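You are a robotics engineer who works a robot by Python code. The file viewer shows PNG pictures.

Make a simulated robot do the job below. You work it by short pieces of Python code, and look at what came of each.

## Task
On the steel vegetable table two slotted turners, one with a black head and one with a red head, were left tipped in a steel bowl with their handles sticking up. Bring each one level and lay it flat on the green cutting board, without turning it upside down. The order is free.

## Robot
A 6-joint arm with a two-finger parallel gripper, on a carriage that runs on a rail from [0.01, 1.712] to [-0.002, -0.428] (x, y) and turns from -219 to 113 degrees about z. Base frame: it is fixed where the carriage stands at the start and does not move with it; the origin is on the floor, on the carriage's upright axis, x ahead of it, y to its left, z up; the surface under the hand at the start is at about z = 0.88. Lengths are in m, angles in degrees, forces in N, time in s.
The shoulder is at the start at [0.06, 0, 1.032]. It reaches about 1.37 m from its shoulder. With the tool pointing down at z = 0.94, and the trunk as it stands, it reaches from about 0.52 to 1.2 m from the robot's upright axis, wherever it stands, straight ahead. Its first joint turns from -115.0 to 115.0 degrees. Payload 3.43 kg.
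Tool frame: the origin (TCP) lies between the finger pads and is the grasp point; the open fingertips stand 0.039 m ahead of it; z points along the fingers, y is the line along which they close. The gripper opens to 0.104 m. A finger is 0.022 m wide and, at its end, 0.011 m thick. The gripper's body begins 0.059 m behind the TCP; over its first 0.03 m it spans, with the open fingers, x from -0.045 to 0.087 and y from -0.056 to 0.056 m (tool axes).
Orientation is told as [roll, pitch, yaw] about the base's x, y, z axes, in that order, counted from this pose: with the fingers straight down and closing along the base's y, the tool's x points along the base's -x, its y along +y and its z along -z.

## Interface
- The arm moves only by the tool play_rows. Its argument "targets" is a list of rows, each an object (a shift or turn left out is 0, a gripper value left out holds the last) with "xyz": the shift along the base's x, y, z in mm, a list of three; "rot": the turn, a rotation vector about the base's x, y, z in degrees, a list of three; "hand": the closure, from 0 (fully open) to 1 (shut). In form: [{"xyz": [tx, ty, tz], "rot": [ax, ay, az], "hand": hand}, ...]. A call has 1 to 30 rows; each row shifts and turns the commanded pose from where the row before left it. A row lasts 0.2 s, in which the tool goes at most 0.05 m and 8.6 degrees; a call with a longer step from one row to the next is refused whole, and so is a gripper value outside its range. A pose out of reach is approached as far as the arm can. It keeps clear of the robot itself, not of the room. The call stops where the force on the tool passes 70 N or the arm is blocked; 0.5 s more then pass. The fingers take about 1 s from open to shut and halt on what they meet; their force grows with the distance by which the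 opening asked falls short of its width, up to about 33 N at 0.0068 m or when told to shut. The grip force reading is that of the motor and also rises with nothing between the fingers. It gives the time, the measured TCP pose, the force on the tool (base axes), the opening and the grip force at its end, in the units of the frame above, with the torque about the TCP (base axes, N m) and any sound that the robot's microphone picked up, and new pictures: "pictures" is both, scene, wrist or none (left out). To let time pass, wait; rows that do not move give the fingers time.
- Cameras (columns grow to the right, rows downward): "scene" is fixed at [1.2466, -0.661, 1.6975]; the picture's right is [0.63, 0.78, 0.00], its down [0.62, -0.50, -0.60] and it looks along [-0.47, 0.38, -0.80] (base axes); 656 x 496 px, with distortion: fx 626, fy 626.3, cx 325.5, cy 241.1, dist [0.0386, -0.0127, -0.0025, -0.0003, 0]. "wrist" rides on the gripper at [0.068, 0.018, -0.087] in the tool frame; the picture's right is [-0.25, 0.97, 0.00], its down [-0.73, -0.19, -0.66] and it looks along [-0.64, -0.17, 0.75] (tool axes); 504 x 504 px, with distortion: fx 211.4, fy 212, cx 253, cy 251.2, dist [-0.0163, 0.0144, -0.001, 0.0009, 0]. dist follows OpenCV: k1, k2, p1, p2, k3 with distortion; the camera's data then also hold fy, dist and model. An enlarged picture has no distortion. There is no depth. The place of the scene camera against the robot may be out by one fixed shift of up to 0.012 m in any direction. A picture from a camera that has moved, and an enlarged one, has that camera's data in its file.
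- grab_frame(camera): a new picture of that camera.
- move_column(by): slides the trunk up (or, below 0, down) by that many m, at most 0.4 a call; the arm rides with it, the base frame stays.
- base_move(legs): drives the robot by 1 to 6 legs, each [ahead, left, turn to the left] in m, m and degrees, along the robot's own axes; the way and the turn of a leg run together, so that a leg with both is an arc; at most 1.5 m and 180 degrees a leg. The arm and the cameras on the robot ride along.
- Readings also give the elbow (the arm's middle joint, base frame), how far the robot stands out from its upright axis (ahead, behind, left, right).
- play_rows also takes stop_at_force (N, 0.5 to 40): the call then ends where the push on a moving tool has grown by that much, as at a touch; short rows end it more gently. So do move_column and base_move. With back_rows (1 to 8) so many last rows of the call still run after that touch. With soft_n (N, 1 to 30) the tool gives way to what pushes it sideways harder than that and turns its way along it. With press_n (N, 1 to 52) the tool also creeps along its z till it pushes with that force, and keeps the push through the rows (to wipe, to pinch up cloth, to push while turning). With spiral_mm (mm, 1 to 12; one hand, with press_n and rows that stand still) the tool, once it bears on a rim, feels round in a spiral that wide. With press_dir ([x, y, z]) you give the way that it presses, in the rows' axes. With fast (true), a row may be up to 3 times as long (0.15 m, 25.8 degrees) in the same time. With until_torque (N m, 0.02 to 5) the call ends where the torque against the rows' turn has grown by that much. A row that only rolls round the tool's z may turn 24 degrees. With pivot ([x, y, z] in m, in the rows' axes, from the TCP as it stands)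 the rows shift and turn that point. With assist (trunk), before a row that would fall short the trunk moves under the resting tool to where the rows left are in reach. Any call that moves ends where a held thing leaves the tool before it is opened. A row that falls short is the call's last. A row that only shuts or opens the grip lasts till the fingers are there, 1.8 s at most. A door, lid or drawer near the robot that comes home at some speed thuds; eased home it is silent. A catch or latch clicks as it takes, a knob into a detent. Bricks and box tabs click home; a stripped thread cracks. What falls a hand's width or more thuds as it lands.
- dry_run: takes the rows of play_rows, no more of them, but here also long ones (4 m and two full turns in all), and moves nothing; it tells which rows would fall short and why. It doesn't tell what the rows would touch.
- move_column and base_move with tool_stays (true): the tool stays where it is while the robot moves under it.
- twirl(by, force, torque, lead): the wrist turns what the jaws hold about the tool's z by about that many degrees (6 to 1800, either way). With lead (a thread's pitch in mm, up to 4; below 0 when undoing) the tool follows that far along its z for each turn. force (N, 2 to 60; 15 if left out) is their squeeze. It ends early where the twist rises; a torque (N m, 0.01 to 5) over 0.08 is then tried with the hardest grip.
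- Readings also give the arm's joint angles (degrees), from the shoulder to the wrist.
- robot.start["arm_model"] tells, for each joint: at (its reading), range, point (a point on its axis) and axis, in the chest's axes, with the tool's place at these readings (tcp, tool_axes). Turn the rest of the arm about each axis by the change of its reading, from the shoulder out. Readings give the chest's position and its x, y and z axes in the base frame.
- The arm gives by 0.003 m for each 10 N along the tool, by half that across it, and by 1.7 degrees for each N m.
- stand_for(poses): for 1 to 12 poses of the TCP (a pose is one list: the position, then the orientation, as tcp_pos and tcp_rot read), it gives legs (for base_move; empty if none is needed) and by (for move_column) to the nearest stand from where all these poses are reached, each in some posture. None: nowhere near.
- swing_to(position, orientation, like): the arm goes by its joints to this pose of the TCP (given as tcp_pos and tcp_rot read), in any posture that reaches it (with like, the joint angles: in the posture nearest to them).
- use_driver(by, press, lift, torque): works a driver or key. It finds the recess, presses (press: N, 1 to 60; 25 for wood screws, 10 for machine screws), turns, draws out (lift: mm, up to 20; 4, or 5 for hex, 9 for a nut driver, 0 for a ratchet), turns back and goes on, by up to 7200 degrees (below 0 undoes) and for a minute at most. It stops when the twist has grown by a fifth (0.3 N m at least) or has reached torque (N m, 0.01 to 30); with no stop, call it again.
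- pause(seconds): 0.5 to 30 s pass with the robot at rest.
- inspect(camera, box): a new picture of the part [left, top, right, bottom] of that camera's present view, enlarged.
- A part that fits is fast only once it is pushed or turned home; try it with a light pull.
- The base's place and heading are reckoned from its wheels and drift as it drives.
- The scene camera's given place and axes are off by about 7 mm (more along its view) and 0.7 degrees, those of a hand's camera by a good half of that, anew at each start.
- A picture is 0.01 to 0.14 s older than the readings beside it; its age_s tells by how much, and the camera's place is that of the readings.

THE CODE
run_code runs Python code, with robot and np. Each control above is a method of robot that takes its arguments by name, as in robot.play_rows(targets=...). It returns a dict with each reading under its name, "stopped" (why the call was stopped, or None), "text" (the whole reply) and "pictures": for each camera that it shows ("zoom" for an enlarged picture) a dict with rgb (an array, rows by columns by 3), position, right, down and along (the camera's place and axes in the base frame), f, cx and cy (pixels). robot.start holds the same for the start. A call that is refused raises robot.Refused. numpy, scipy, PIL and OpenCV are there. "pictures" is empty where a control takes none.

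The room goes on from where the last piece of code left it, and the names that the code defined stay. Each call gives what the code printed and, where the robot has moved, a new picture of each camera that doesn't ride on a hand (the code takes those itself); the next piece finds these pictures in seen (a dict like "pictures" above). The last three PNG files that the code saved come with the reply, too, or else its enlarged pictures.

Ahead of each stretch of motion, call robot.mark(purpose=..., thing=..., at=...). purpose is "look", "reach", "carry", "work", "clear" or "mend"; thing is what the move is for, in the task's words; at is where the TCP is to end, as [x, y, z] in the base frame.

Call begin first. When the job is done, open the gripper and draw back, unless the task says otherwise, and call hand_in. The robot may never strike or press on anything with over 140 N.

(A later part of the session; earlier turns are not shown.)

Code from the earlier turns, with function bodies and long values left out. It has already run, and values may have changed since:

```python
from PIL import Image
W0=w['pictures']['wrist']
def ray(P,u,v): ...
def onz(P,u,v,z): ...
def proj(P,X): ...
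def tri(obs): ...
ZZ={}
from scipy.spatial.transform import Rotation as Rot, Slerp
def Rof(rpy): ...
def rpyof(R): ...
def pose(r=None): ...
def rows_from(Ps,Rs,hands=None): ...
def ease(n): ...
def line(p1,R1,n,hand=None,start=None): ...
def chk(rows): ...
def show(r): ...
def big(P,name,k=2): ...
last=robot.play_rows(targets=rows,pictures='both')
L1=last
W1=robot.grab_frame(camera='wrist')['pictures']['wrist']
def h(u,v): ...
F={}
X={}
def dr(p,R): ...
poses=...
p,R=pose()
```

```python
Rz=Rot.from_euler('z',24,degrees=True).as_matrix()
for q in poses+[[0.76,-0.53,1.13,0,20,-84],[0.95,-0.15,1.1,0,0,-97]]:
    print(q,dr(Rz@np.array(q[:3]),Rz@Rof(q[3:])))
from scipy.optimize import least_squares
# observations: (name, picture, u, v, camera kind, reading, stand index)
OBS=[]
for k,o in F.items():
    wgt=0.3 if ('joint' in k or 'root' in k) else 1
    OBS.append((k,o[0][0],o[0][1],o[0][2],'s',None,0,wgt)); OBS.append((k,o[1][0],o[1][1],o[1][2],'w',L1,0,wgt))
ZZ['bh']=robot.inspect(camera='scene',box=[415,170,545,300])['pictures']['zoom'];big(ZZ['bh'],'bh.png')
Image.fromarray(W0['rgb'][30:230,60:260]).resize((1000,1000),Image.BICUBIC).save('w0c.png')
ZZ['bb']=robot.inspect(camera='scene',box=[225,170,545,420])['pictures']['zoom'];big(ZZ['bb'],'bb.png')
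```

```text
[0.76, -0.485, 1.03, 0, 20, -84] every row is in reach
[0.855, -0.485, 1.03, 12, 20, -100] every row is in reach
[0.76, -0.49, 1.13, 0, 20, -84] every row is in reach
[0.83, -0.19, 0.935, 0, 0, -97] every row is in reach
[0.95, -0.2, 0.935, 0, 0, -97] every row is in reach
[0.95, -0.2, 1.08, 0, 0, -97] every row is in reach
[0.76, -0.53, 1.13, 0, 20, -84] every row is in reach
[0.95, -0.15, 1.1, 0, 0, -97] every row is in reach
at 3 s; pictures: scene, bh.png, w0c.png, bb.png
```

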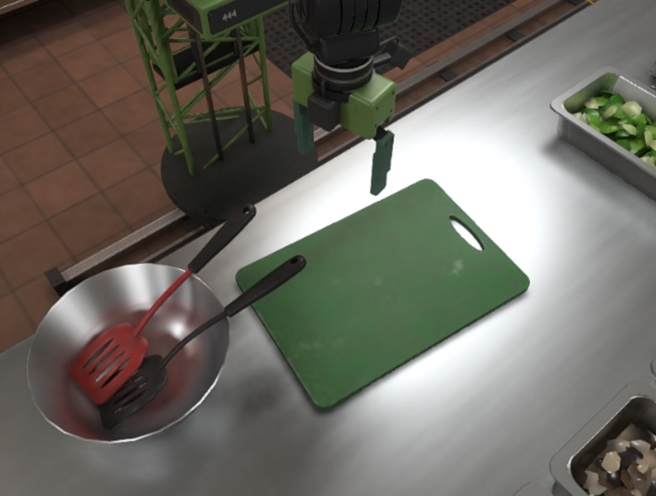

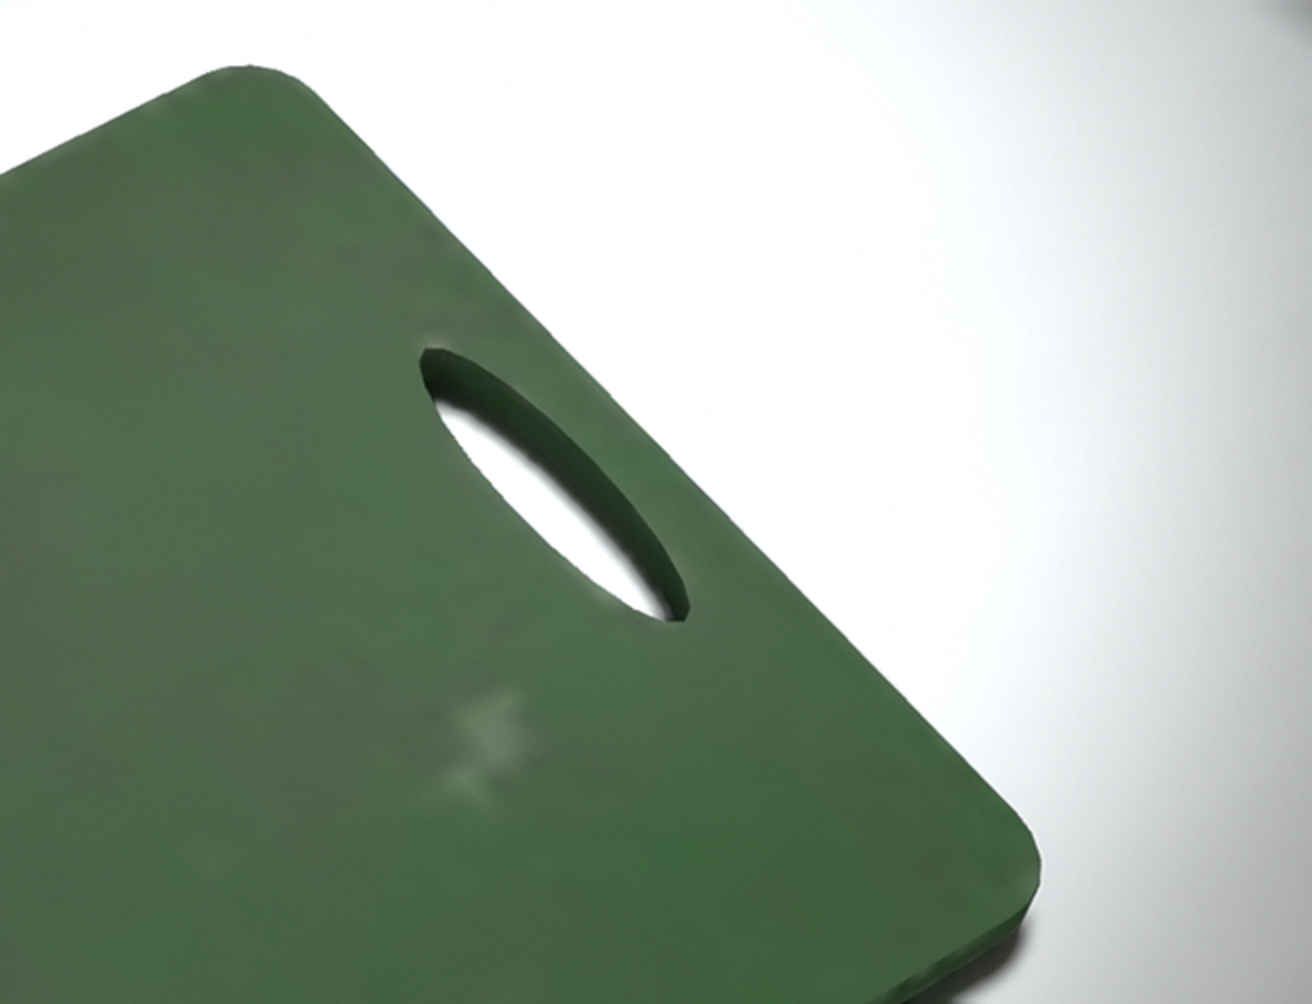

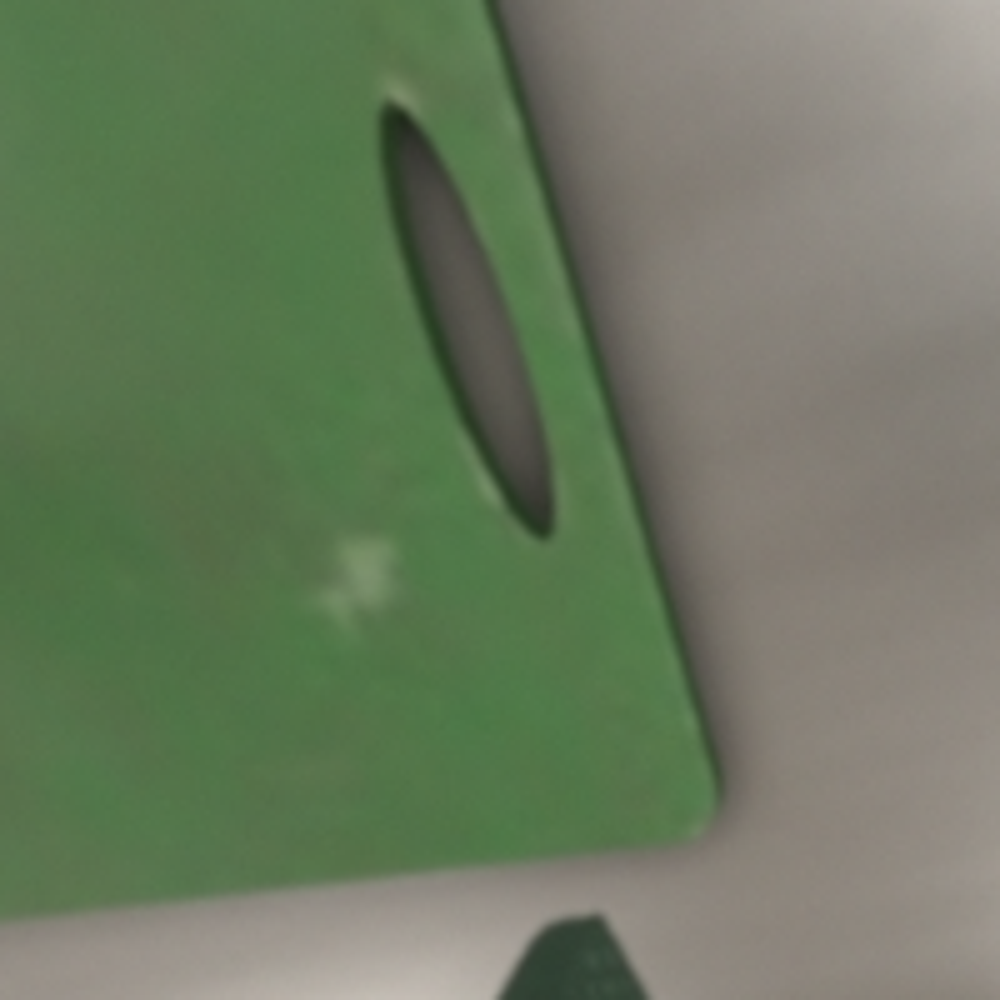

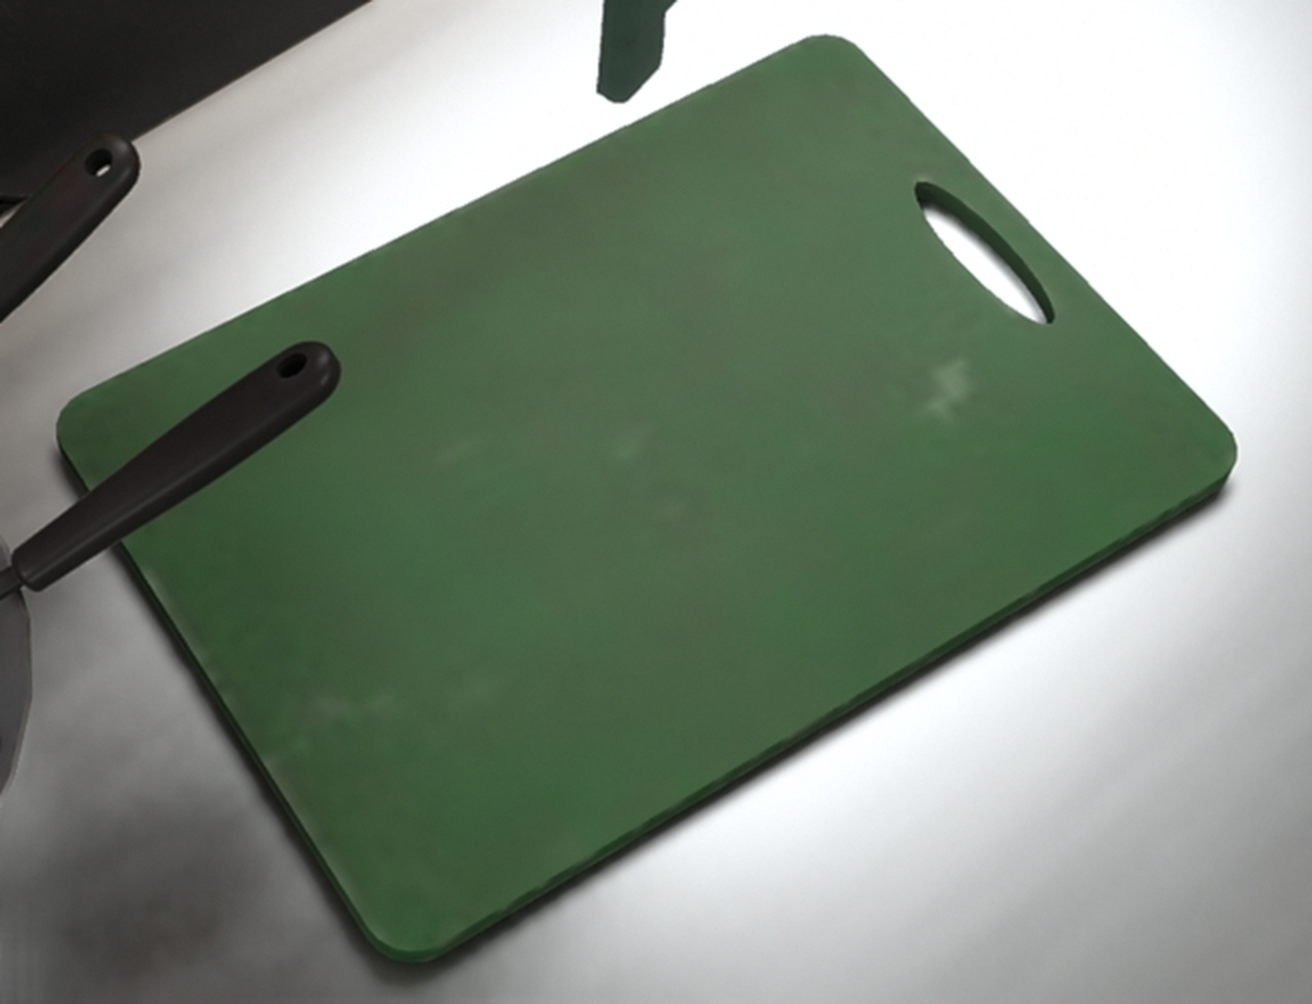

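```python
L0=robot.start
def c5(u,v): return 60+(u-2)/5,30+(v-2)/5
OBS+= [('B_h1',ZZ['bh'],*h(424,350),'s',None,0,1),('B_h1',W0,*c5(390,99),'w',L0,0,.5),
       ('B_h2',ZZ['bh'],*h(685,621),'s',None,0,1),('B_h2',W0,*c5(546,541),'w',L0,0,.5),
       ('B_s1',ZZ['bh'],*h(492,735),'s',None,0,.3),('B_s1',W0,*c5(367,572),'w',L0,0,.3),
       ('B_s2',ZZ['bb'],*h(630,445),'s',None,0,.15),('B_s2',W1,*h(615,224),'w',L1,0,.15),
       ('B_s3',ZZ['bb'],*h(336,708),'s',None,0,.15),('B_s3',W1,*h(612,427),'w',L1,0,.15)]
# fingertip observations: (side, xsign, top?, picture,u,v,kind,reading,stand)
FO=[(-1,1,0,ZZ['f2'],*h(634,61),'w',L1,0),(-1,-1,0,ZZ['f2'],*h(749,272),'w',L1,0),(1,1,0,ZZ['f3'],*h(237,61),'w',L1,0),(1,-1,0,ZZ['f3'],*h(230,319),'w',L1,0),
    (-1,1,1,ZZ['f2'],*h(268,775),'w',L1,0),(-1,-1,1,ZZ['f2'],*h(487,989),'w',L1,0),(1,1,1,ZZ['f3'],*h(764,682),'w',L1,0),(1,-1,1,ZZ['f3'],*h(670,1004),'w',L1,0),
    (-1,-1,0,ZZ['f1'],*h(243,505),'s',L1,0),(-1,1,0,ZZ['f1'],*h(347,409),'s',L1,0),(1,-1,0,ZZ['f1'],*h(905,885),'s',L1,0),(1,-1,1,ZZ['f1'],*h(938,486),'s',L1,0),(-1,-1,1,ZZ['f1'],*h(223,97),'s',L1,0)]
# board edge observations: (edge, picture,u,v,kind,reading,stand); edges: x-,x+,y-,y+
EO=[('x-',ZZ['bb'],*h(200,335),'s',None,0),('x-',ZZ['bb'],*h(750,65),'s',None,0),('y+',ZZ['bh'],*h(400,175),'s',None,0),('y+',ZZ['bh'],*h(950,746),'s',None,0),
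    ('x+',ZZ['bb'],*h(1180,500),'s',None,0),('x+',ZZ['bb'],*h(480,921),'s',None,0),('y-',ZZ['bb'],*h(160,596),'s',None,0),('y-',ZZ['bb'],*h(340,882),'s',None,0),
    ('x-',W1,*h(409,20),'w',L1,0),('x-',W1,*h(423,400),'w',L1,0),('x+',W1,*h(915,20),'w',L1,0),('x+',ZZ['f3'],*h(500,57),'w',L1,0),('y-',ZZ['f3'],*h(50,523),'w',L1,0),('y-',ZZ['a1'],*h(700,7),'w',L1,0),
    ('x+',W0,*c5(20,917),'w',L0,0),('x+',W0,*c5(600,851),'w',L0,0),('y+',W0,*c5(497,50),'w',L0,0),('y+',W0,*c5(688,700),'w',L0,0)]
def Tst(st,par):  # true = T * reckoned
    if st==0: return np.eye(3),np.zeros(3)
    return Rot.from_rotvec([0,0,par['od'][2]]).as_matrix(),np.r_[par['od'][:2],0]
def tpose(L,st,par):
    p,R=pose(L);A,t=Tst(st,par);return A@p+t,A@R
def corr(P,kind,L,st,par):
    Q={k:v for k,v in P.items()}
    if kind=='s':
        D=Rot.from_rotvec(par['s'][3:]).as_matrix();Q['position']=P['position']+par['s'][:3]
    else:
        p,R=pose(L);A,t=Tst(st,par)
        D=A@Rot.from_rotvec(R@par['w'][3:]).as_matrix();Q['position']=A@(P['position']+R@par['w'][:3])+t
    for k in('right','down','along'):Q[k]=D@P[k]
    return Q
def solve(verbose=True):
    names=sorted({o[0] for o in OBS})
    def unpack(x):
        par=dict(s=x[:6],w=x[6:12],pad=x[12:16],od=x[16:19],B=x[19:25])
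        par['X']={n:x[25+3*i:28+3*i] for i,n in enumerate(names)};return par
    def ang(Q,u,v,Xw):
        o,r=ray(Q,u,v);d=Xw-o;return np.cross(r,d/np.linalg.norm(d))
    def res(x,lab=False):
        par=unpack(x);E=[];Lb=[]
        def add(l,e):E.append(np.atleast_1d(e));Lb.append(l)
        add('prior s',par['s']/np.r_[[.01]*3,[.012]*3]);add('prior w',par['w']/np.r_[[.004]*3,[.007]*3])
        add('pad',(par['pad']-[.011,-.02,0,0])/[.001,.02,.0005,.01]);add('od',par['od']/[.003,.003,.01])
        for n,P,u,v,kind,L,st,wg in OBS:
            add(n+kind,ang(corr(P,kind,L,st,par),u,v,par['X'][n])*wg/(0.0005 if kind=='s' else 0.0015))
        for n in names:
            if n.startswith('B_'): add(n+'z',(par['X'][n][2]-par['B'][5])/0.0003)
        for sd,xs,top,P,u,v,kind,L,st in FO:
            p,R=tpose(L,st,par);adv=par['pad'][3]*(L['width']<0.09)
            q=p+R@np.array([xs*par['pad'][0],sd*(L['width']/2+par['pad'][2]),(par['pad'][1] if top else .039)+adv])
            add('fing'+kind,ang(corr(P,kind,L,st,par),u,v,q)/(0.0007 if kind=='s' else 0.003))
        cx,cy,yaw,Wd,Ln,z=par['B'];Rb=Rot.from_rotvec([0,0,yaw]).as_matrix()
        for e,P,u,v,kind,L,st in EO:
            q=Rb.T@(onz(corr(P,kind,L,st,par),u,v,z)-[cx,cy,z]);sg=1 if e[1]=='+' else -1
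            add('edge'+e+kind,((q[0]-sg*Wd/2) if e[0]=='x' else (q[1]-sg*Ln/2))/0.0012)
        return (E,Lb) if lab else np.concatenate(E)
    x0=np.r_[np.zeros(12),.011,-.02,0,0,0,0,0,.89,-.26,-.13,.26,.38,.895]
    for n in names: x0=np.r_[x0,tri([(o[1],o[2],o[3]) for o in OBS if o[0]==n])[0]]
    s=least_squares(res,x0,loss='soft_l1',x_scale=0.01,max_nfev=25)
    par=unpack(s.x);sd=unpack(np.sqrt(np.diag(np.linalg.inv(s.jac.T@s.jac))))
    if verbose:
        print('cost',s.cost)
        for k in('s','w','pad','od','B'):print(k,par[k],sd[k])
        for n in names:print(n,par['X'][n],sd['X'][n])
        E,Lb=res(s.x,True);print([(l,round(float(np.linalg.norm(e)),1)) for e,l in zip(E,Lb) if np.linalg.norm(e)>1.5])
    return par
import time;t=time.time();PAR=solve();print(time.time()-t)
def frame(par,c):
    Xs=par['X'];A=[];b=[]
    for n,q in Xs.items():
        if n.startswith(c+'_s'):
            A.append([1,int(n[-1])-1.5,1 if n[3]=='u' else 0]);b.append(q)
    s=np.linalg.lstsq(np.array(A),np.array(b),rcond=None)[0]
    o=s[0]+s[2];ay=s[2]/np.linalg.norm(s[2]);az=np.cross(s[1],ay);az/=np.linalg.norm(az);ax=np.cross(ay,az)
    M=np.c_[ax,ay,az]
    print(c,'origin',o,'pitch,slot len',np.linalg.norm(s[1]),np.linalg.norm(s[2]),'yaw,pitch,roll',Rot.from_matrix(M).as_euler('ZXY',degrees=True))
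    for k in('root','joint','hole'):print('  ',k,M.T@(Xs[c+'_'+k]-o))
    return o,M
Fr=frame(PAR,'r');Fb=frame(PAR,'b')
```

```text
cost 20.08328781935547
s [-0.0013 -0.0032 -0.0173  0.0023 -0.0001 -0.0074] [0.0045 0.0036 0.005  0.0054 0.0038 0.0044]
w [ 0.0032 -0.0048  0.003   0.0049 -0.0058 -0.008 ] [0.0009 0.0006 0.001  0.003  0.0045 0.0037]
pad [ 0.0108 -0.0307  0.0008  0.    ] [0.0002 0.0007 0.0005 0.01  ]
od [-0.  0. -0.] [0.003 0.003 0.01 ]
B [ 0.8966 -0.2667 -0.1267  0.2559  0.3776  0.8947] [0.001  0.0013 0.0046 0.0017 0.0019 0.0016]
B_h1 [ 0.8764 -0.0998  0.8946] [0.0011 0.0012 0.0017]
B_h2 [ 0.9585 -0.1101  0.8946] [0.0012 0.0013 0.0017]
B_s1 [ 0.9532 -0.1592  0.8946] [0.0016 0.0021 0.0017]
B_s2 [ 0.8968 -0.2746  0.8947] [0.0026 0.0026 0.0017]
B_s3 [ 0.914  -0.4265  0.8947] [0.003  0.003  0.0017]
b_hole [ 0.865  -0.4031  1.0268] [0.0008 0.0011 0.0009]
b_joint [ 0.8514 -0.5021  0.987 ] [0.0018 0.0022 0.0025]
b_root [ 0.8389 -0.6035  0.9393] [0.0023 0.003  0.0033]
b_sd2 [ 0.8329 -0.6737  0.9186] [0.002  0.0032 0.0021]
b_sd3 [ 0.8441 -0.678   0.9211] [0.002  0.0032 0.0021]
b_su1 [ 0.8286 -0.6217  0.9302] [0.0018 0.0028 0.0019]
b_su2 [ 0.8411 -0.6245  0.9334] [0.0018 0.0028 0.0019]
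b_su3 [ 0.8531 -0.6278  0.9362] [0.0018 0.0028 0.0019]
r_hole [ 0.7545 -0.401   1.0231] [0.0009 0.0013 0.0011]
r_joint [ 0.7659 -0.5008  0.9873] [0.002  0.0024 0.0027]
r_root [ 0.7773 -0.6056  0.9411] [0.0024 0.0031 0.0032]
r_sd0 [ 0.7673 -0.6798  0.9244] [0.002  0.0034 0.0022]
r_sd1 [ 0.7798 -0.678   0.9233] [0.002  0.0034 0.0021]
r_sd2 [ 0.7925 -0.6763  0.9219] [0.002  0.0033 0.0022]
r_sd3 [ 0.8053 -0.6741  0.921 ] [0.002  0.0033 0.0021]
r_su0 [ 0.761  -0.6284  0.9374] [0.0018 0.003  0.0019]
r_su1 [ 0.7736 -0.6267  0.9365] [0.0018 0.003  0.0019]
r_su2 [ 0.7864 -0.6249  0.9353] [0.0017 0.0029 0.0019]
r_su3 [ 0.7988 -0.6229  0.934 ] [0.0017 0.0029 0.0019]
[('prior s', 1.9), ('prior w', 2.3), ('pad', 1.7), ('fingw', 2.0), ('fingw', 1.9), ('fings', 1.7), ('fings', 1.8)]
7.53824520111084
r origin [ 0.78   -0.6257  0.9358] pitch,slot len 0.012836240488026281 0.05336180863702115 yaw,pitch,roll [ 6.9989 14.2496  5.3024]
   root [-0.0002  0.021   0.0001]
   joint [-0.0005  0.1345  0.019 ]
   hole [-0.0006  0.2407  0.029 ]
b origin [ 0.8349 -0.623   0.9318] pitch,slot len 0.01278572631796842 0.05242488098448861 yaw,pitch,roll [ -9.6575  16.4867 -14.2884]
   root [0.001  0.0212 0.0014]
   joint [0.0006 0.1326 0.0187]
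   hole [-0.0001  0.2396  0.029 ]
at 3 s; pictures: none, as the robot has not moved
```

```python
from PIL import ImageDraw
def onplane(Q,u,v,Fm,axis,val):
    o,M=Fm;a,r=ray(Q,u,v);a=M.T@(a-o);r=M.T@r;return a+r*(val-a[axis])/r[axis]
Q=corr(ZZ['z1'],'s',None,0,PAR)
for p in [(135,272),(225,374),(131,232),(272,377),(268,100),(417,205),(345,68),(366,73),(426,133),(434,155)]: print(p,onplane(Q,*p,Fr,2,0))
# silhouettes of the handles: tangent planes in turner frames
def sil(P,poly,thr):
    g=P['rgb'].astype(float);return g
Qs=corr(ZZ['z2'],'s',None,0,PAR);Qw=corr(ZZ['a1'],'w',L1,0,PAR)
def overlay(Q,Fms,secs,name,k=2):
    im=Image.fromarray(Q['rgb']).resize((Q['rgb'].shape[1]*k,Q['rgb'].shape[0]*k),Image.LANCZOS);d=ImageDraw.Draw(im)
    t=np.linspace(0,2*np.pi,41);e=2/2.6
    for o,M in Fms:
        for y,zc,a,b in secs:
            q=np.c_[a*np.sign(np.cos(t))*abs(np.cos(t))**e,np.full(41,y),zc+b*np.sign(np.sin(t))*abs(np.sin(t))**e]
            d.line([tuple(x) for x in proj(Q,o+q@M.T)*k+(k-1)/2],fill=(255,255,0))
    im.save(name)
secs=[(0.135,0.019,0.0085,0.0065),(0.16,0.0197,0.0107,0.0075),(0.2,0.021,0.013,0.008),(0.24,0.022,0.012,0.007),(0.253,0.0223,0.004,0.003)]
overlay(Qs,[Fr,Fb],secs,'o1.png');overlay(Qw,[Fr,Fb],secs,'o2.png')
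```

```text
(135, 272) [-0.0249 -0.0703  0.    ]
(225, 374) [ 0.0253 -0.0709  0.    ]
(131, 232) [-0.0367 -0.0627  0.    ]
(272, 377) [ 0.0382 -0.0609  0.    ]
(268, 100) [-0.0358 -0.0013  0.    ]
(417, 205) [0.0321 0.0095 0.    ]
(345, 68) [-0.0236  0.0242  0.    ]
(366, 73) [-0.0165  0.0279  0.    ]
(426, 133) [0.0157 0.0279 0.    ]
(434, 155) [0.0236 0.0247 0.    ]
at 3 s; pictures: o1.png, o2.png
```

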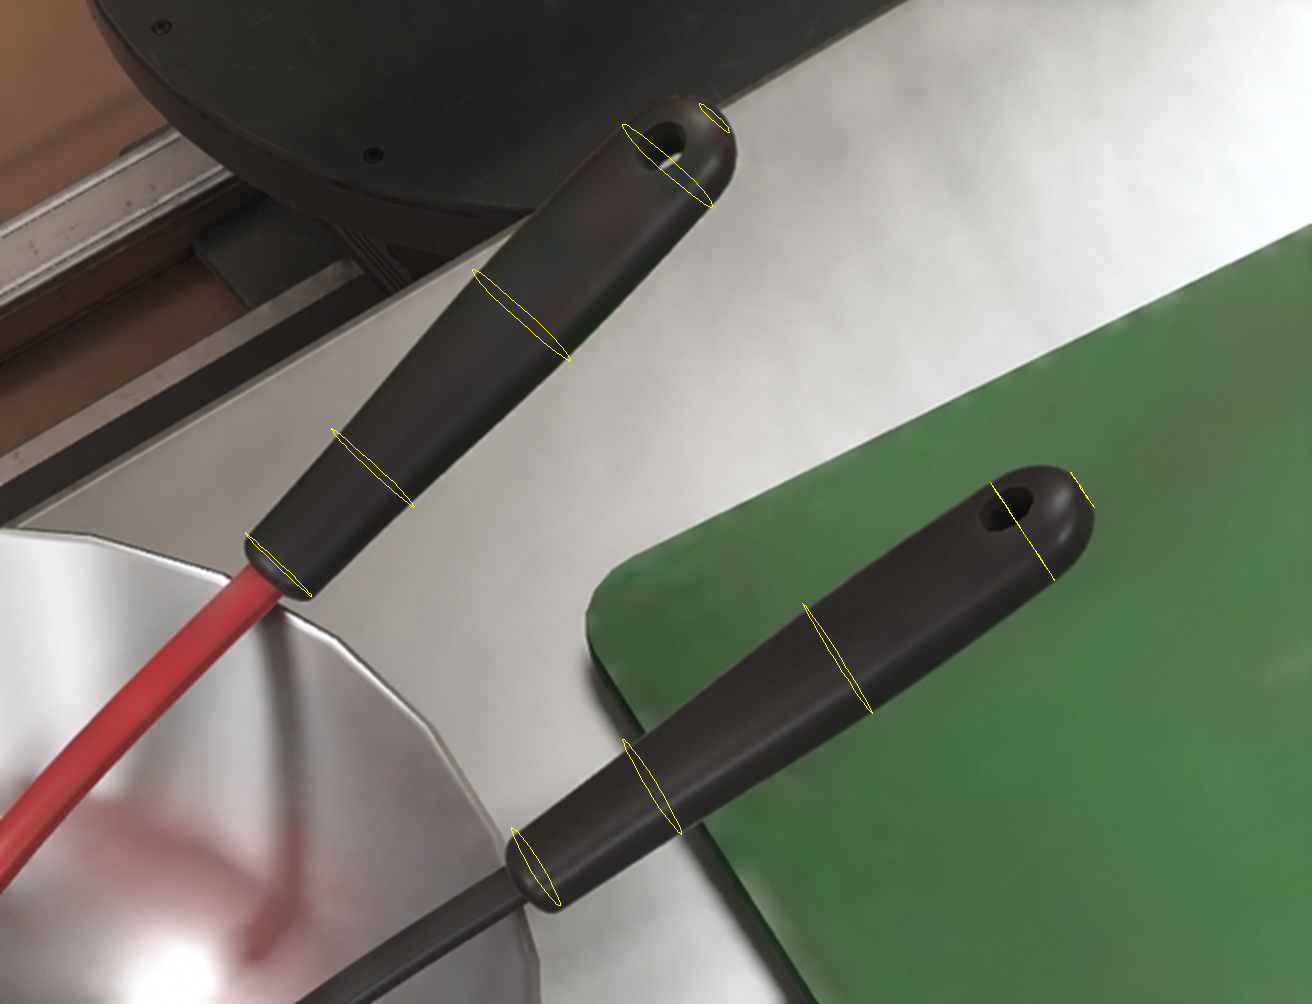

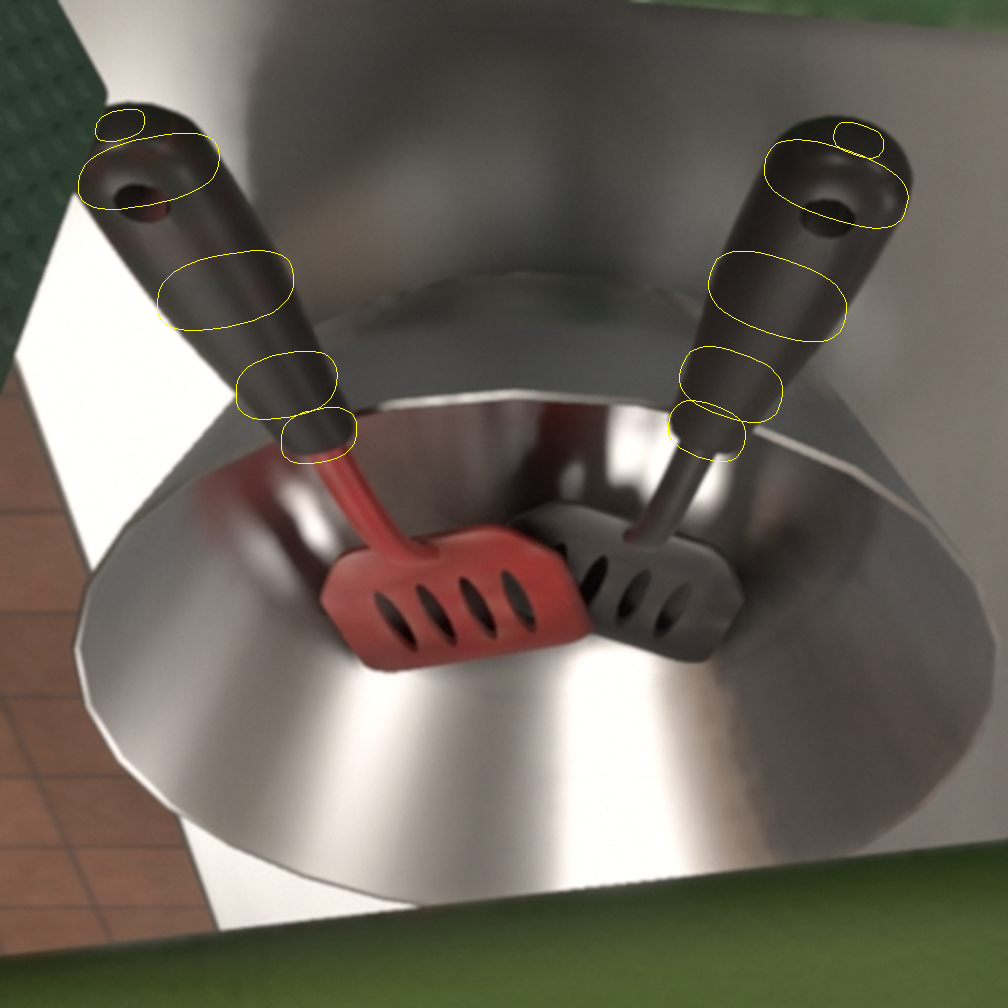

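```python
TILT=4.65
RT=np.array([[0,1,0],[1,0,0],[0,0,-1.]])
def grasp(Fm,par,y=0.185,past=0.007):
    o,M=Fm;Mr=M@Rot.from_euler('x',TILT,degrees=True).as_matrix();R=Mr@RT
    c=o+M@np.array([0,y,0.0205]);p=c-R[:,2]*(0.039+par['pad'][3]-past)
    return p,R
def reck(p,R,par):
    A,t=Tst(1,par);return A.T@(p-t),A.T@R
def go(rows,**kw):
    global last
    chk(rows);t=robot.dry_run(targets=rows)['text']
    if 'every row is in reach' not in t: raise RuntimeError(t)
    last=robot.play_rows(targets=rows,**kw);show(last);return last
pg,Rg=grasp(Fr,PAR);pre=pg-Rg[:,2]*0.055
print(pg,rpyof(Rg),pre)
robot.mark(purpose='reach',thing='slotted turner with the red head',at=[float(x) for x in pg])
last=robot.base_move(legs=[[0,0,-24]],tool_stays=True);print(last['text'])
go(line(pre,Rg,8,hand=0.5))
L2=last
W2=robot.grab_frame(camera='wrist')['pictures']['wrist'];big(W2,'w2.png')
```

```text
[ 0.7648 -0.4624  1.0313] [ -5.4318  18.8793 -83.4548] [ 0.772  -0.4794  1.0831]
clock: 6.7
tcp_pos: [0.834, -0.2982, 1.1379]
tcp_rot: [0.0, -0.2, -76.9]
wrist_force: [0.9, 0.1, -0.7]
ft_torque: [-0.01, 0.04, 0.0]
width: 0.1039
finger_force: 0.1
joint angles: [-4.5, 33.7, 0.0, 91.5, -0.2, 54.7, 57.9]
elbow: [0.4541, -0.1653, 1.5809]
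trunk travel left (down, up): [-0.647, 0.343]
robot x, y, heading: [0.0025, 0.0013, -23.8]
stands out: [0.942, 0.896, 1.835, 0.657]
chest position: [0.0, 0.0, 1.0321]
chest axes: [[0.9153, -0.4029, 0.0], [0.4029, 0.9153, 0.0], [0.0, 0.0, 1.0]]
8 rows, max step 33.20283880122537 3.4325895387000984
{'stopped': None, 'clock': 8.8, 'tcp_pos': [0.7707, -0.478, 1.0819], 'tcp_rot': [-5.6, 18.9, -83.3], 'wrist_force': [-0.6, 0.3, -1.0], 'ft_torque': [-0.04, 0.0, -0.01], 'width': 0.0519, 'finger_force': 0.0, 'joint angles': [11.2, 42.8, 0.0, 81.8, 10.8, 72.7, 42.6]}
at 9 s; pictures: scene, w2.png
```

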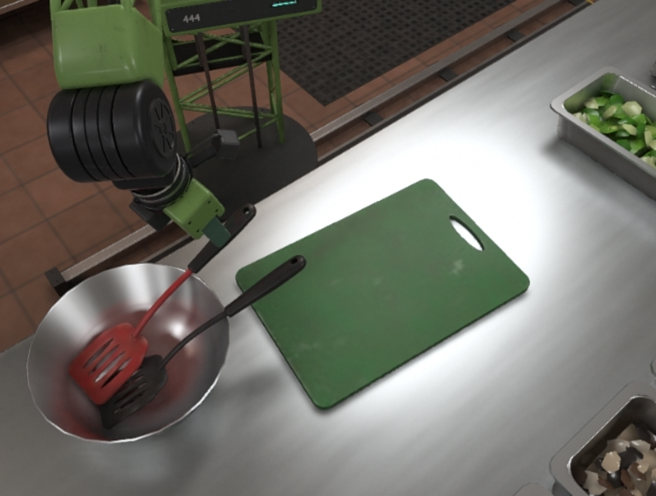

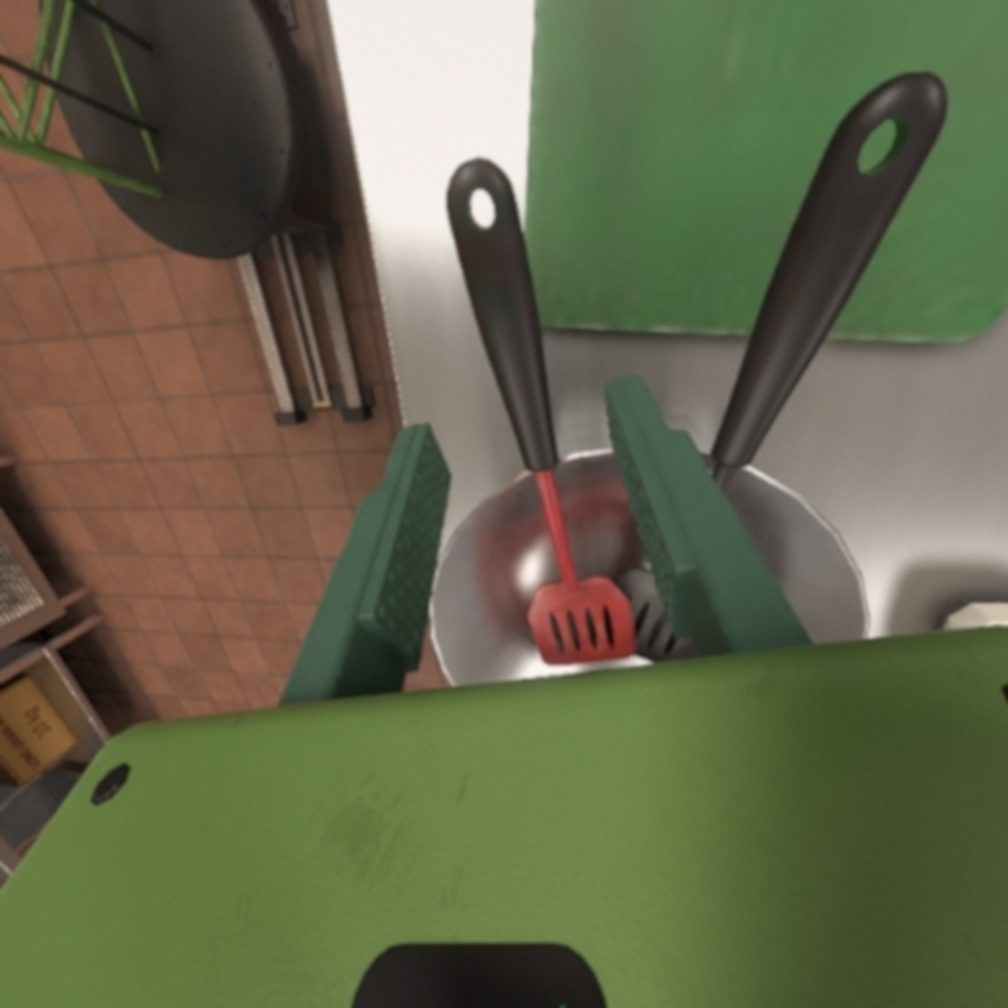

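```python
for n,b in dict(c1=[170,175,360,350],c2=[210,25,485,250],c3=[255,265,345,345]).items():
    ZZ[n]=robot.inspect(camera='wrist',box=b)['pictures']['zoom'];big(ZZ[n],n+'.png')
```

```text
at 9 s; pictures: c1.png, c2.png, c3.png
```

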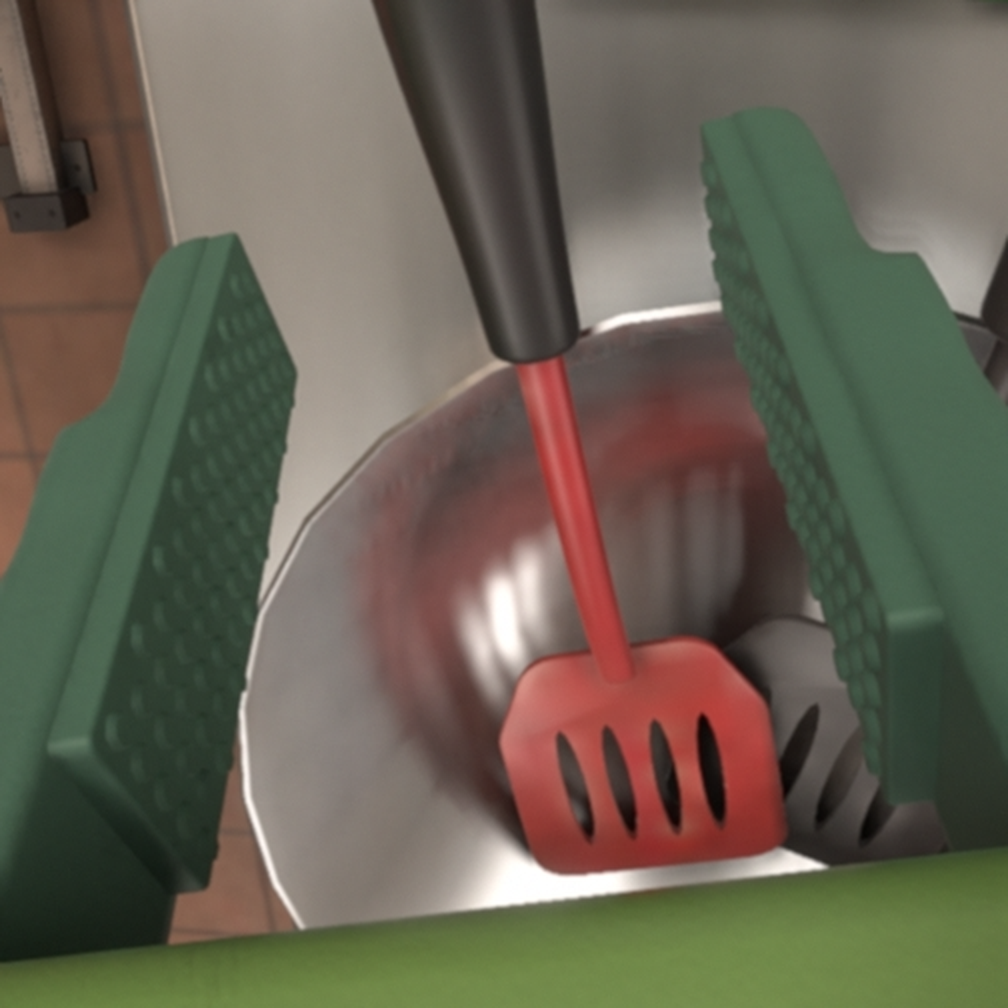

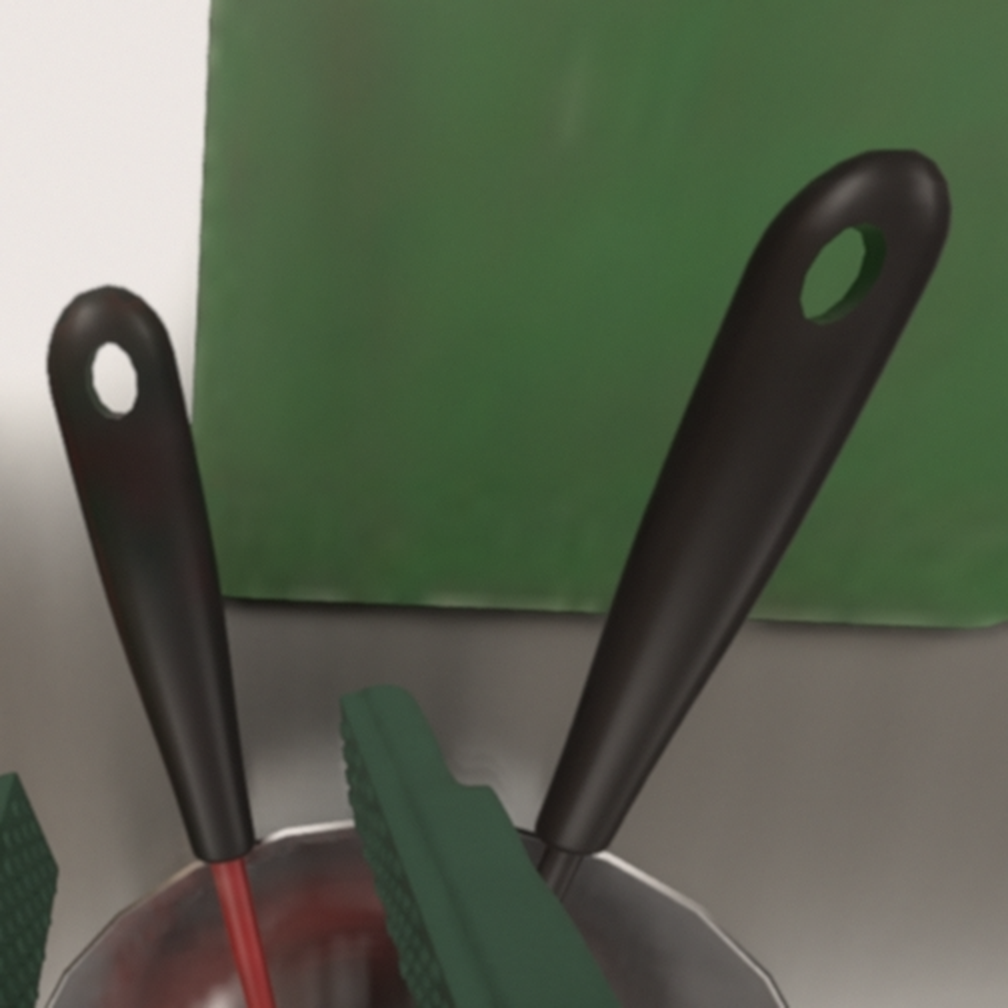

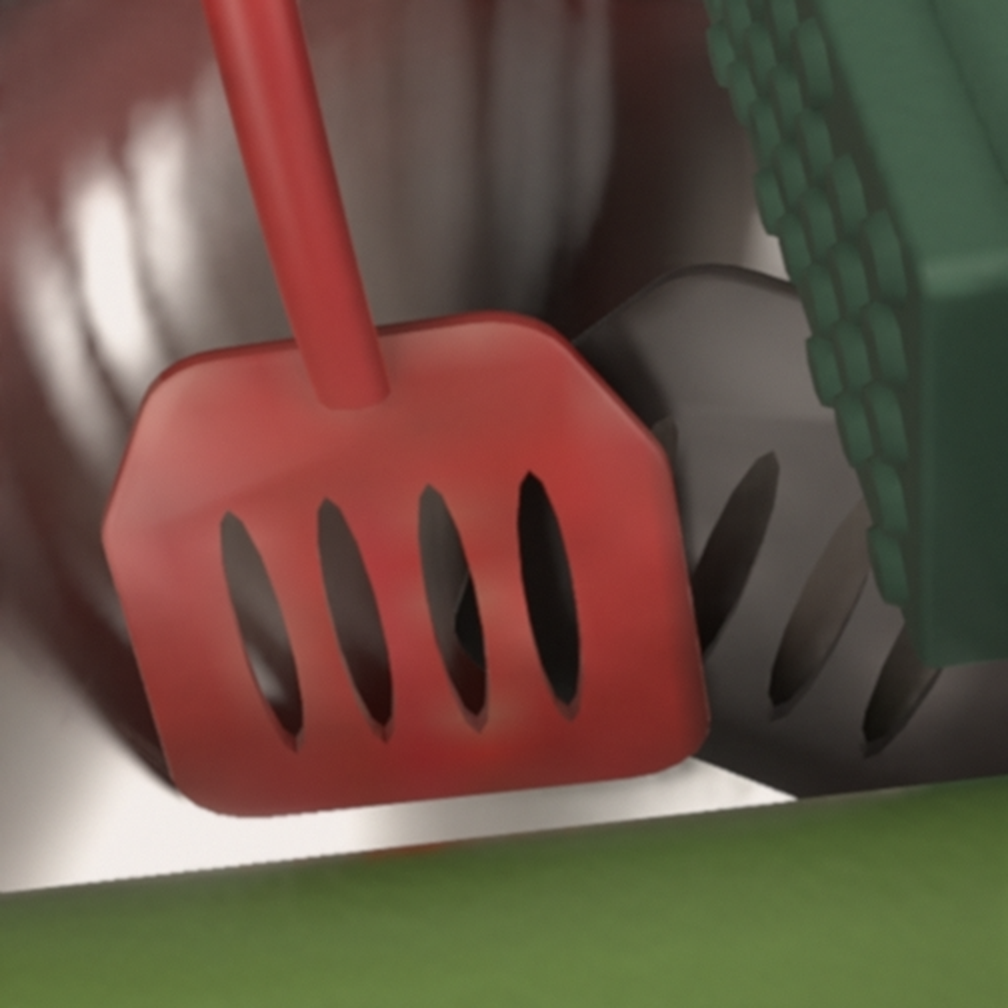

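```python
ZZ['c4']=robot.inspect(camera='scene',box=[160,180,270,280])['pictures']['zoom']
Q=corr(ZZ['c4'],'s',None,0,PAR);p,R=pose()
im=Image.fromarray((255*(Q['rgb']/255.)**0.65).astype('uint8')).resize((1312,1004),Image.LANCZOS);im.save('c4.png')
for s in (-1,1):
  for x in (-0.011,0.011):
    q=p+R@np.array([x,s*0.0265,0.039]);print(s,x,proj(Q,q)*2,proj(corr(ZZ['c1'],'w',L2,1,PAR),q)*2)
```

```text
-1 -0.011 [[379.6139 433.63  ]] [[315.84   324.6935]]
-1 0.011 [[496.6692 309.223 ]] [[258.857  181.2759]]
1 -0.011 [[658.7624 676.9869]] [[712.7317 241.2385]]
1 0.011 [[777.1899 548.8685]] [[695.6715  78.9377]]
at 9 s; pictures: c4.png
```

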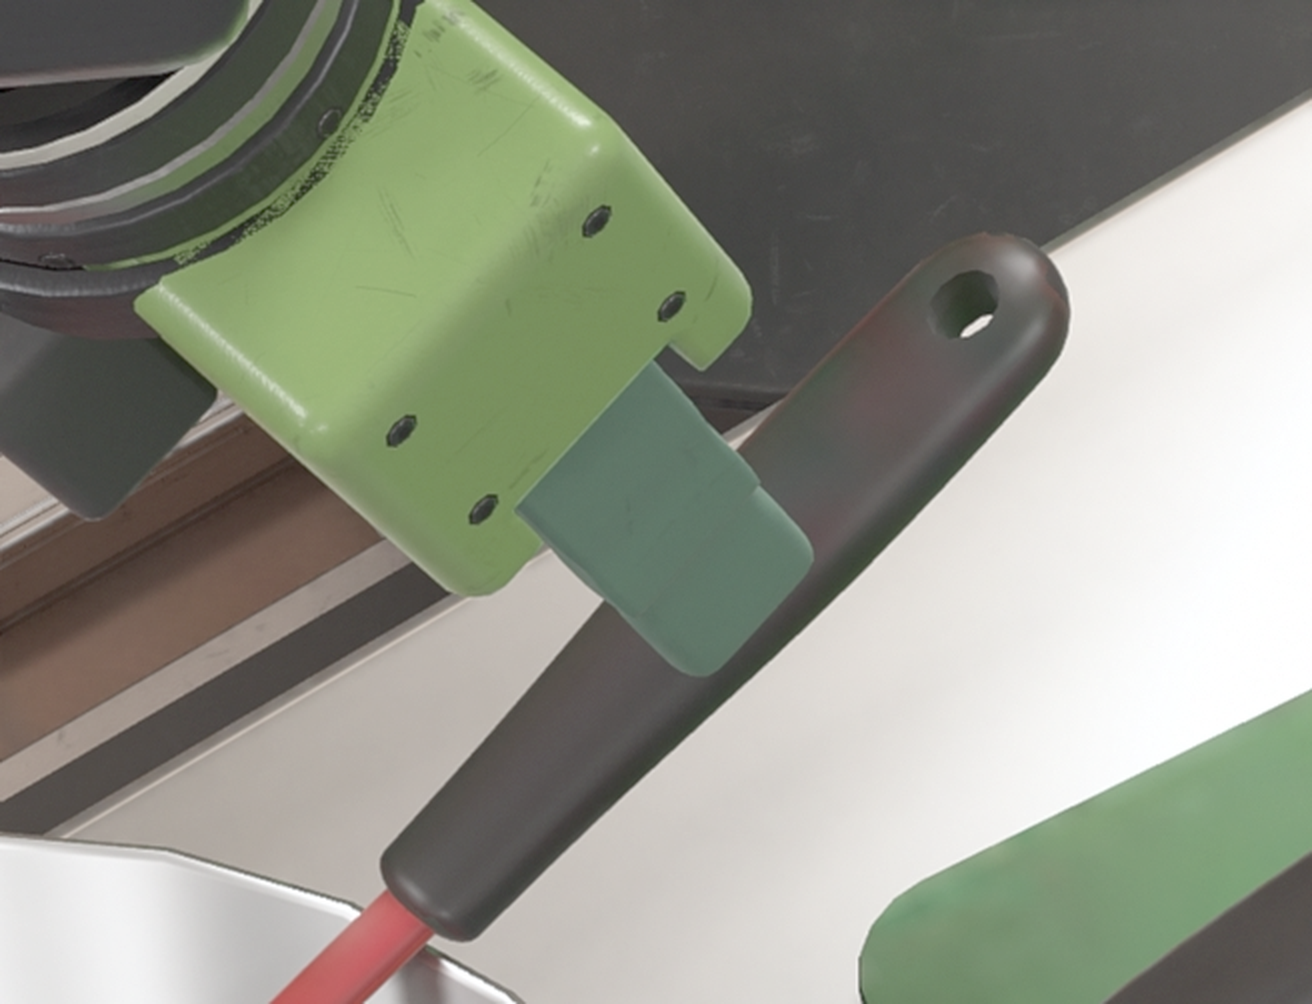

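```python
OBS+=[('r_hole',ZZ['c2'],*h(112,380),'w',L2,1,1),('b_hole',ZZ['c2'],*h(843,274),'w',L2,1,1),('r_joint',ZZ['c1'],*h(537,338),'w',L2,1,.2),('b_joint',ZZ['c2'],*h(571,836),'w',L2,1,.2),('r_root',ZZ['c3'],*h(351,390),'w',L2,1,.3)]
for i,p in enumerate([(228,511),(326,498),(428,484),(529,471)]):OBS.append(('r_su%d'%i,ZZ['c3'],*h(*p),'w',L2,1,1))
for i,p in enumerate([(297,753),(387,743),(481,732),(573,721)]):OBS.append(('r_sd%d'%i,ZZ['c3'],*h(*p),'w',L2,1,1))
OBS+=[('b_su1',ZZ['c3'],*h(774,451),'w',L2,1,1),('b_sd2',ZZ['c3'],*h(773,720),'w',L2,1,1),('b_sd3',ZZ['c3'],*h(866,757),'w',L2,1,1)]
FO+=[(-1,1,0,ZZ['c1'],*h(236,231),'w',L2,1),(-1,-1,0,ZZ['c1'],*h(298,374),'w',L2,1),(1,1,0,ZZ['c1'],*h(699,123),'w',L2,1),
     (-1,1,1,ZZ['c1'],*h(91,746),'w',L2,1),(-1,-1,1,ZZ['c1'],*h(207,891),'w',L2,1),(1,1,1,ZZ['c1'],*h(887,618),'w',L2,1),(1,-1,1,ZZ['c1'],*h(888,806),'w',L2,1)]
EO+=[('x-',ZZ['c2'],*h(209,30),'w',L2,1),('x-',ZZ['c2'],*h(194,390),'w',L2,1),('y-',ZZ['c2'],*h(260,598),'w',L2,1),('y-',ZZ['c2'],*h(900,625),'w',L2,1)]
# direct look at the finger corners in the tool frame (x fixed at +-0.0108)
for sd,xs,top,P,u,v,kind,L,st in FO:
    if kind=='w': print(L['width'],sd,xs,top,onplane(corr(P,kind,L,st,PAR),u,v,tpose(L,st,PAR),0,xs*0.0108))
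PAR=solve();Fr=frame(PAR,'r');Fb=frame(PAR,'b')
```

```text
0.1039 -1 1 0 [ 0.0108 -0.0523  0.0376]
0.1039 -1 -1 0 [-0.0108 -0.0523  0.0373]
0.1039 1 1 0 [0.0108 0.0528 0.0389]
0.1039 1 -1 0 [-0.0108  0.0529  0.0389]
0.1039 -1 1 1 [ 0.0108 -0.0526 -0.0312]
0.1039 -1 -1 1 [-0.0108 -0.053  -0.0309]
0.1039 1 1 1 [ 0.0108  0.053  -0.03  ]
0.1039 1 -1 1 [-0.0108  0.053  -0.0305]
0.0519 -1 1 0 [ 0.0108 -0.028   0.0283]
0.0519 -1 -1 0 [-0.0108 -0.0279  0.0285]
0.0519 1 1 0 [0.0108 0.0251 0.0289]
0.0519 -1 1 1 [ 0.0108 -0.0285 -0.0403]
0.0519 -1 -1 1 [-0.0108 -0.0287 -0.0401]
0.0519 1 1 1 [ 0.0108  0.0249 -0.0397]
0.0519 1 -1 1 [-0.0108  0.0251 -0.0402]
cost 72.89810680998183
s [-0.0012 -0.0015 -0.0154  0.0012 -0.0004 -0.0059] [0.0042 0.0032 0.0046 0.0051 0.0042 0.0038]
w [ 0.0041 -0.0032  0.001   0.0078 -0.0057 -0.007 ] [0.001  0.0005 0.001  0.0029 0.0039 0.0036]
pad [ 0.0108 -0.032   0.0013 -0.0098] [0.0002 0.0008 0.0004 0.0004]
od [0.0006 0.0004 0.0016] [0.001  0.0017 0.0016]
B [ 0.8965 -0.2665 -0.1267  0.2553  0.3773  0.8968] [0.001  0.0013 0.0043 0.0016 0.0017 0.0019]
B_h1 [ 0.876  -0.0999  0.8967] [0.001  0.0014 0.0019]
B_h2 [ 0.9581 -0.1101  0.8967] [0.0011 0.0015 0.0019]
B_s1 [ 0.9523 -0.1578  0.8967] [0.0016 0.0023 0.0019]
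B_s2 [ 0.8973 -0.2744  0.8953] [0.0026 0.0026 0.0034]
B_s3 [ 0.9144 -0.4256  0.8968] [0.003  0.0031 0.0019]
b_hole [ 0.8652 -0.4022  1.0285] [0.0008 0.0012 0.0012]
b_joint [ 0.8514 -0.5008  0.9888] [0.0015 0.0022 0.0023]
b_root [ 0.839  -0.6033  0.9409] [0.0023 0.0029 0.0034]
b_sd2 [ 0.8327 -0.6737  0.9203] [0.0019 0.0031 0.0022]
b_sd3 [ 0.8443 -0.6778  0.9227] [0.0019 0.0031 0.0022]
b_su1 [ 0.8287 -0.6214  0.9316] [0.0017 0.0027 0.002 ]
b_su2 [ 0.8412 -0.6243  0.935 ] [0.0017 0.0027 0.0021]
b_su3 [ 0.8533 -0.6275  0.9379] [0.0018 0.0027 0.0021]
r_hole [ 0.7546 -0.4009  1.0244] [0.0009 0.0012 0.0012]
r_joint [ 0.7664 -0.5     0.9898] [0.0017 0.0023 0.0028]
r_root [ 0.7775 -0.6055  0.9434] [0.002  0.0029 0.0028]
r_sd0 [ 0.7676 -0.6797  0.9262] [0.002  0.0032 0.0022]
r_sd1 [ 0.7801 -0.6779  0.9251] [0.002  0.0032 0.0022]
r_sd2 [ 0.7929 -0.6762  0.9238] [0.0019 0.0032 0.0022]
r_sd3 [ 0.8056 -0.674   0.9228] [0.0019 0.0031 0.0022]
r_su0 [ 0.7611 -0.6283  0.9389] [0.0018 0.0028 0.002 ]
r_su1 [ 0.7736 -0.6265  0.9378] [0.0018 0.0028 0.002 ]
r_su2 [ 0.7864 -0.6247  0.9366] [0.0017 0.0028 0.002 ]
r_su3 [ 0.7989 -0.6227  0.9356] [0.0017 0.0027 0.002 ]
[('prior s', 1.6), ('prior w', 2.2), ('pad', 2.9), ('b_holes', 1.9), ('b_holew', 1.5), ('b_sd2s', 1.6), ('B_h1w', 1.8), ('B_h2w', 1.8), ('B_s1s', 1.7), ('B_s2z', 4.7), ('fingw', 1.5), ('fingw', 2.6), ('fingw', 2.9), ('fingw', 2.9), ('fingw', 1.9), ('fingw', 1.7), ('fingw', 5.3), ('fingw', 4.4), ('fings', 3.5), ('fings', 3.7), ('fings', 4.0), ('fings', 1.8), ('fingw', 1.8), ('fingw', 2.0), ('fingw', 1.9), ('fingw', 1.7), ('fingw', 1.7), ('fingw', 4.4), ('fingw', 2.4), ('edgey+s', 1.7)]
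r origin [ 0.78   -0.6255  0.9372] pitch,slot len 0.012837532300917574 0.05337007911489915 yaw,pitch,roll [ 7.2647 13.8448  5.1855]
   root [-0.0001  0.0211  0.0011]
   joint [0.0005 0.1352 0.0209]
   hole [0.0005 0.2403 0.0307]
b origin [ 0.835  -0.6228  0.9333] pitch,slot len 0.012924028491411603 0.0525794985114481 yaw,pitch,roll [ -9.8786  16.3488 -14.2345]
   root [0.0009 0.0212 0.0015]
   joint [-0.      0.1336  0.0192]
   hole [-0.0008  0.2403  0.0298]
at 9 s; pictures: none, as the robot has not moved
```

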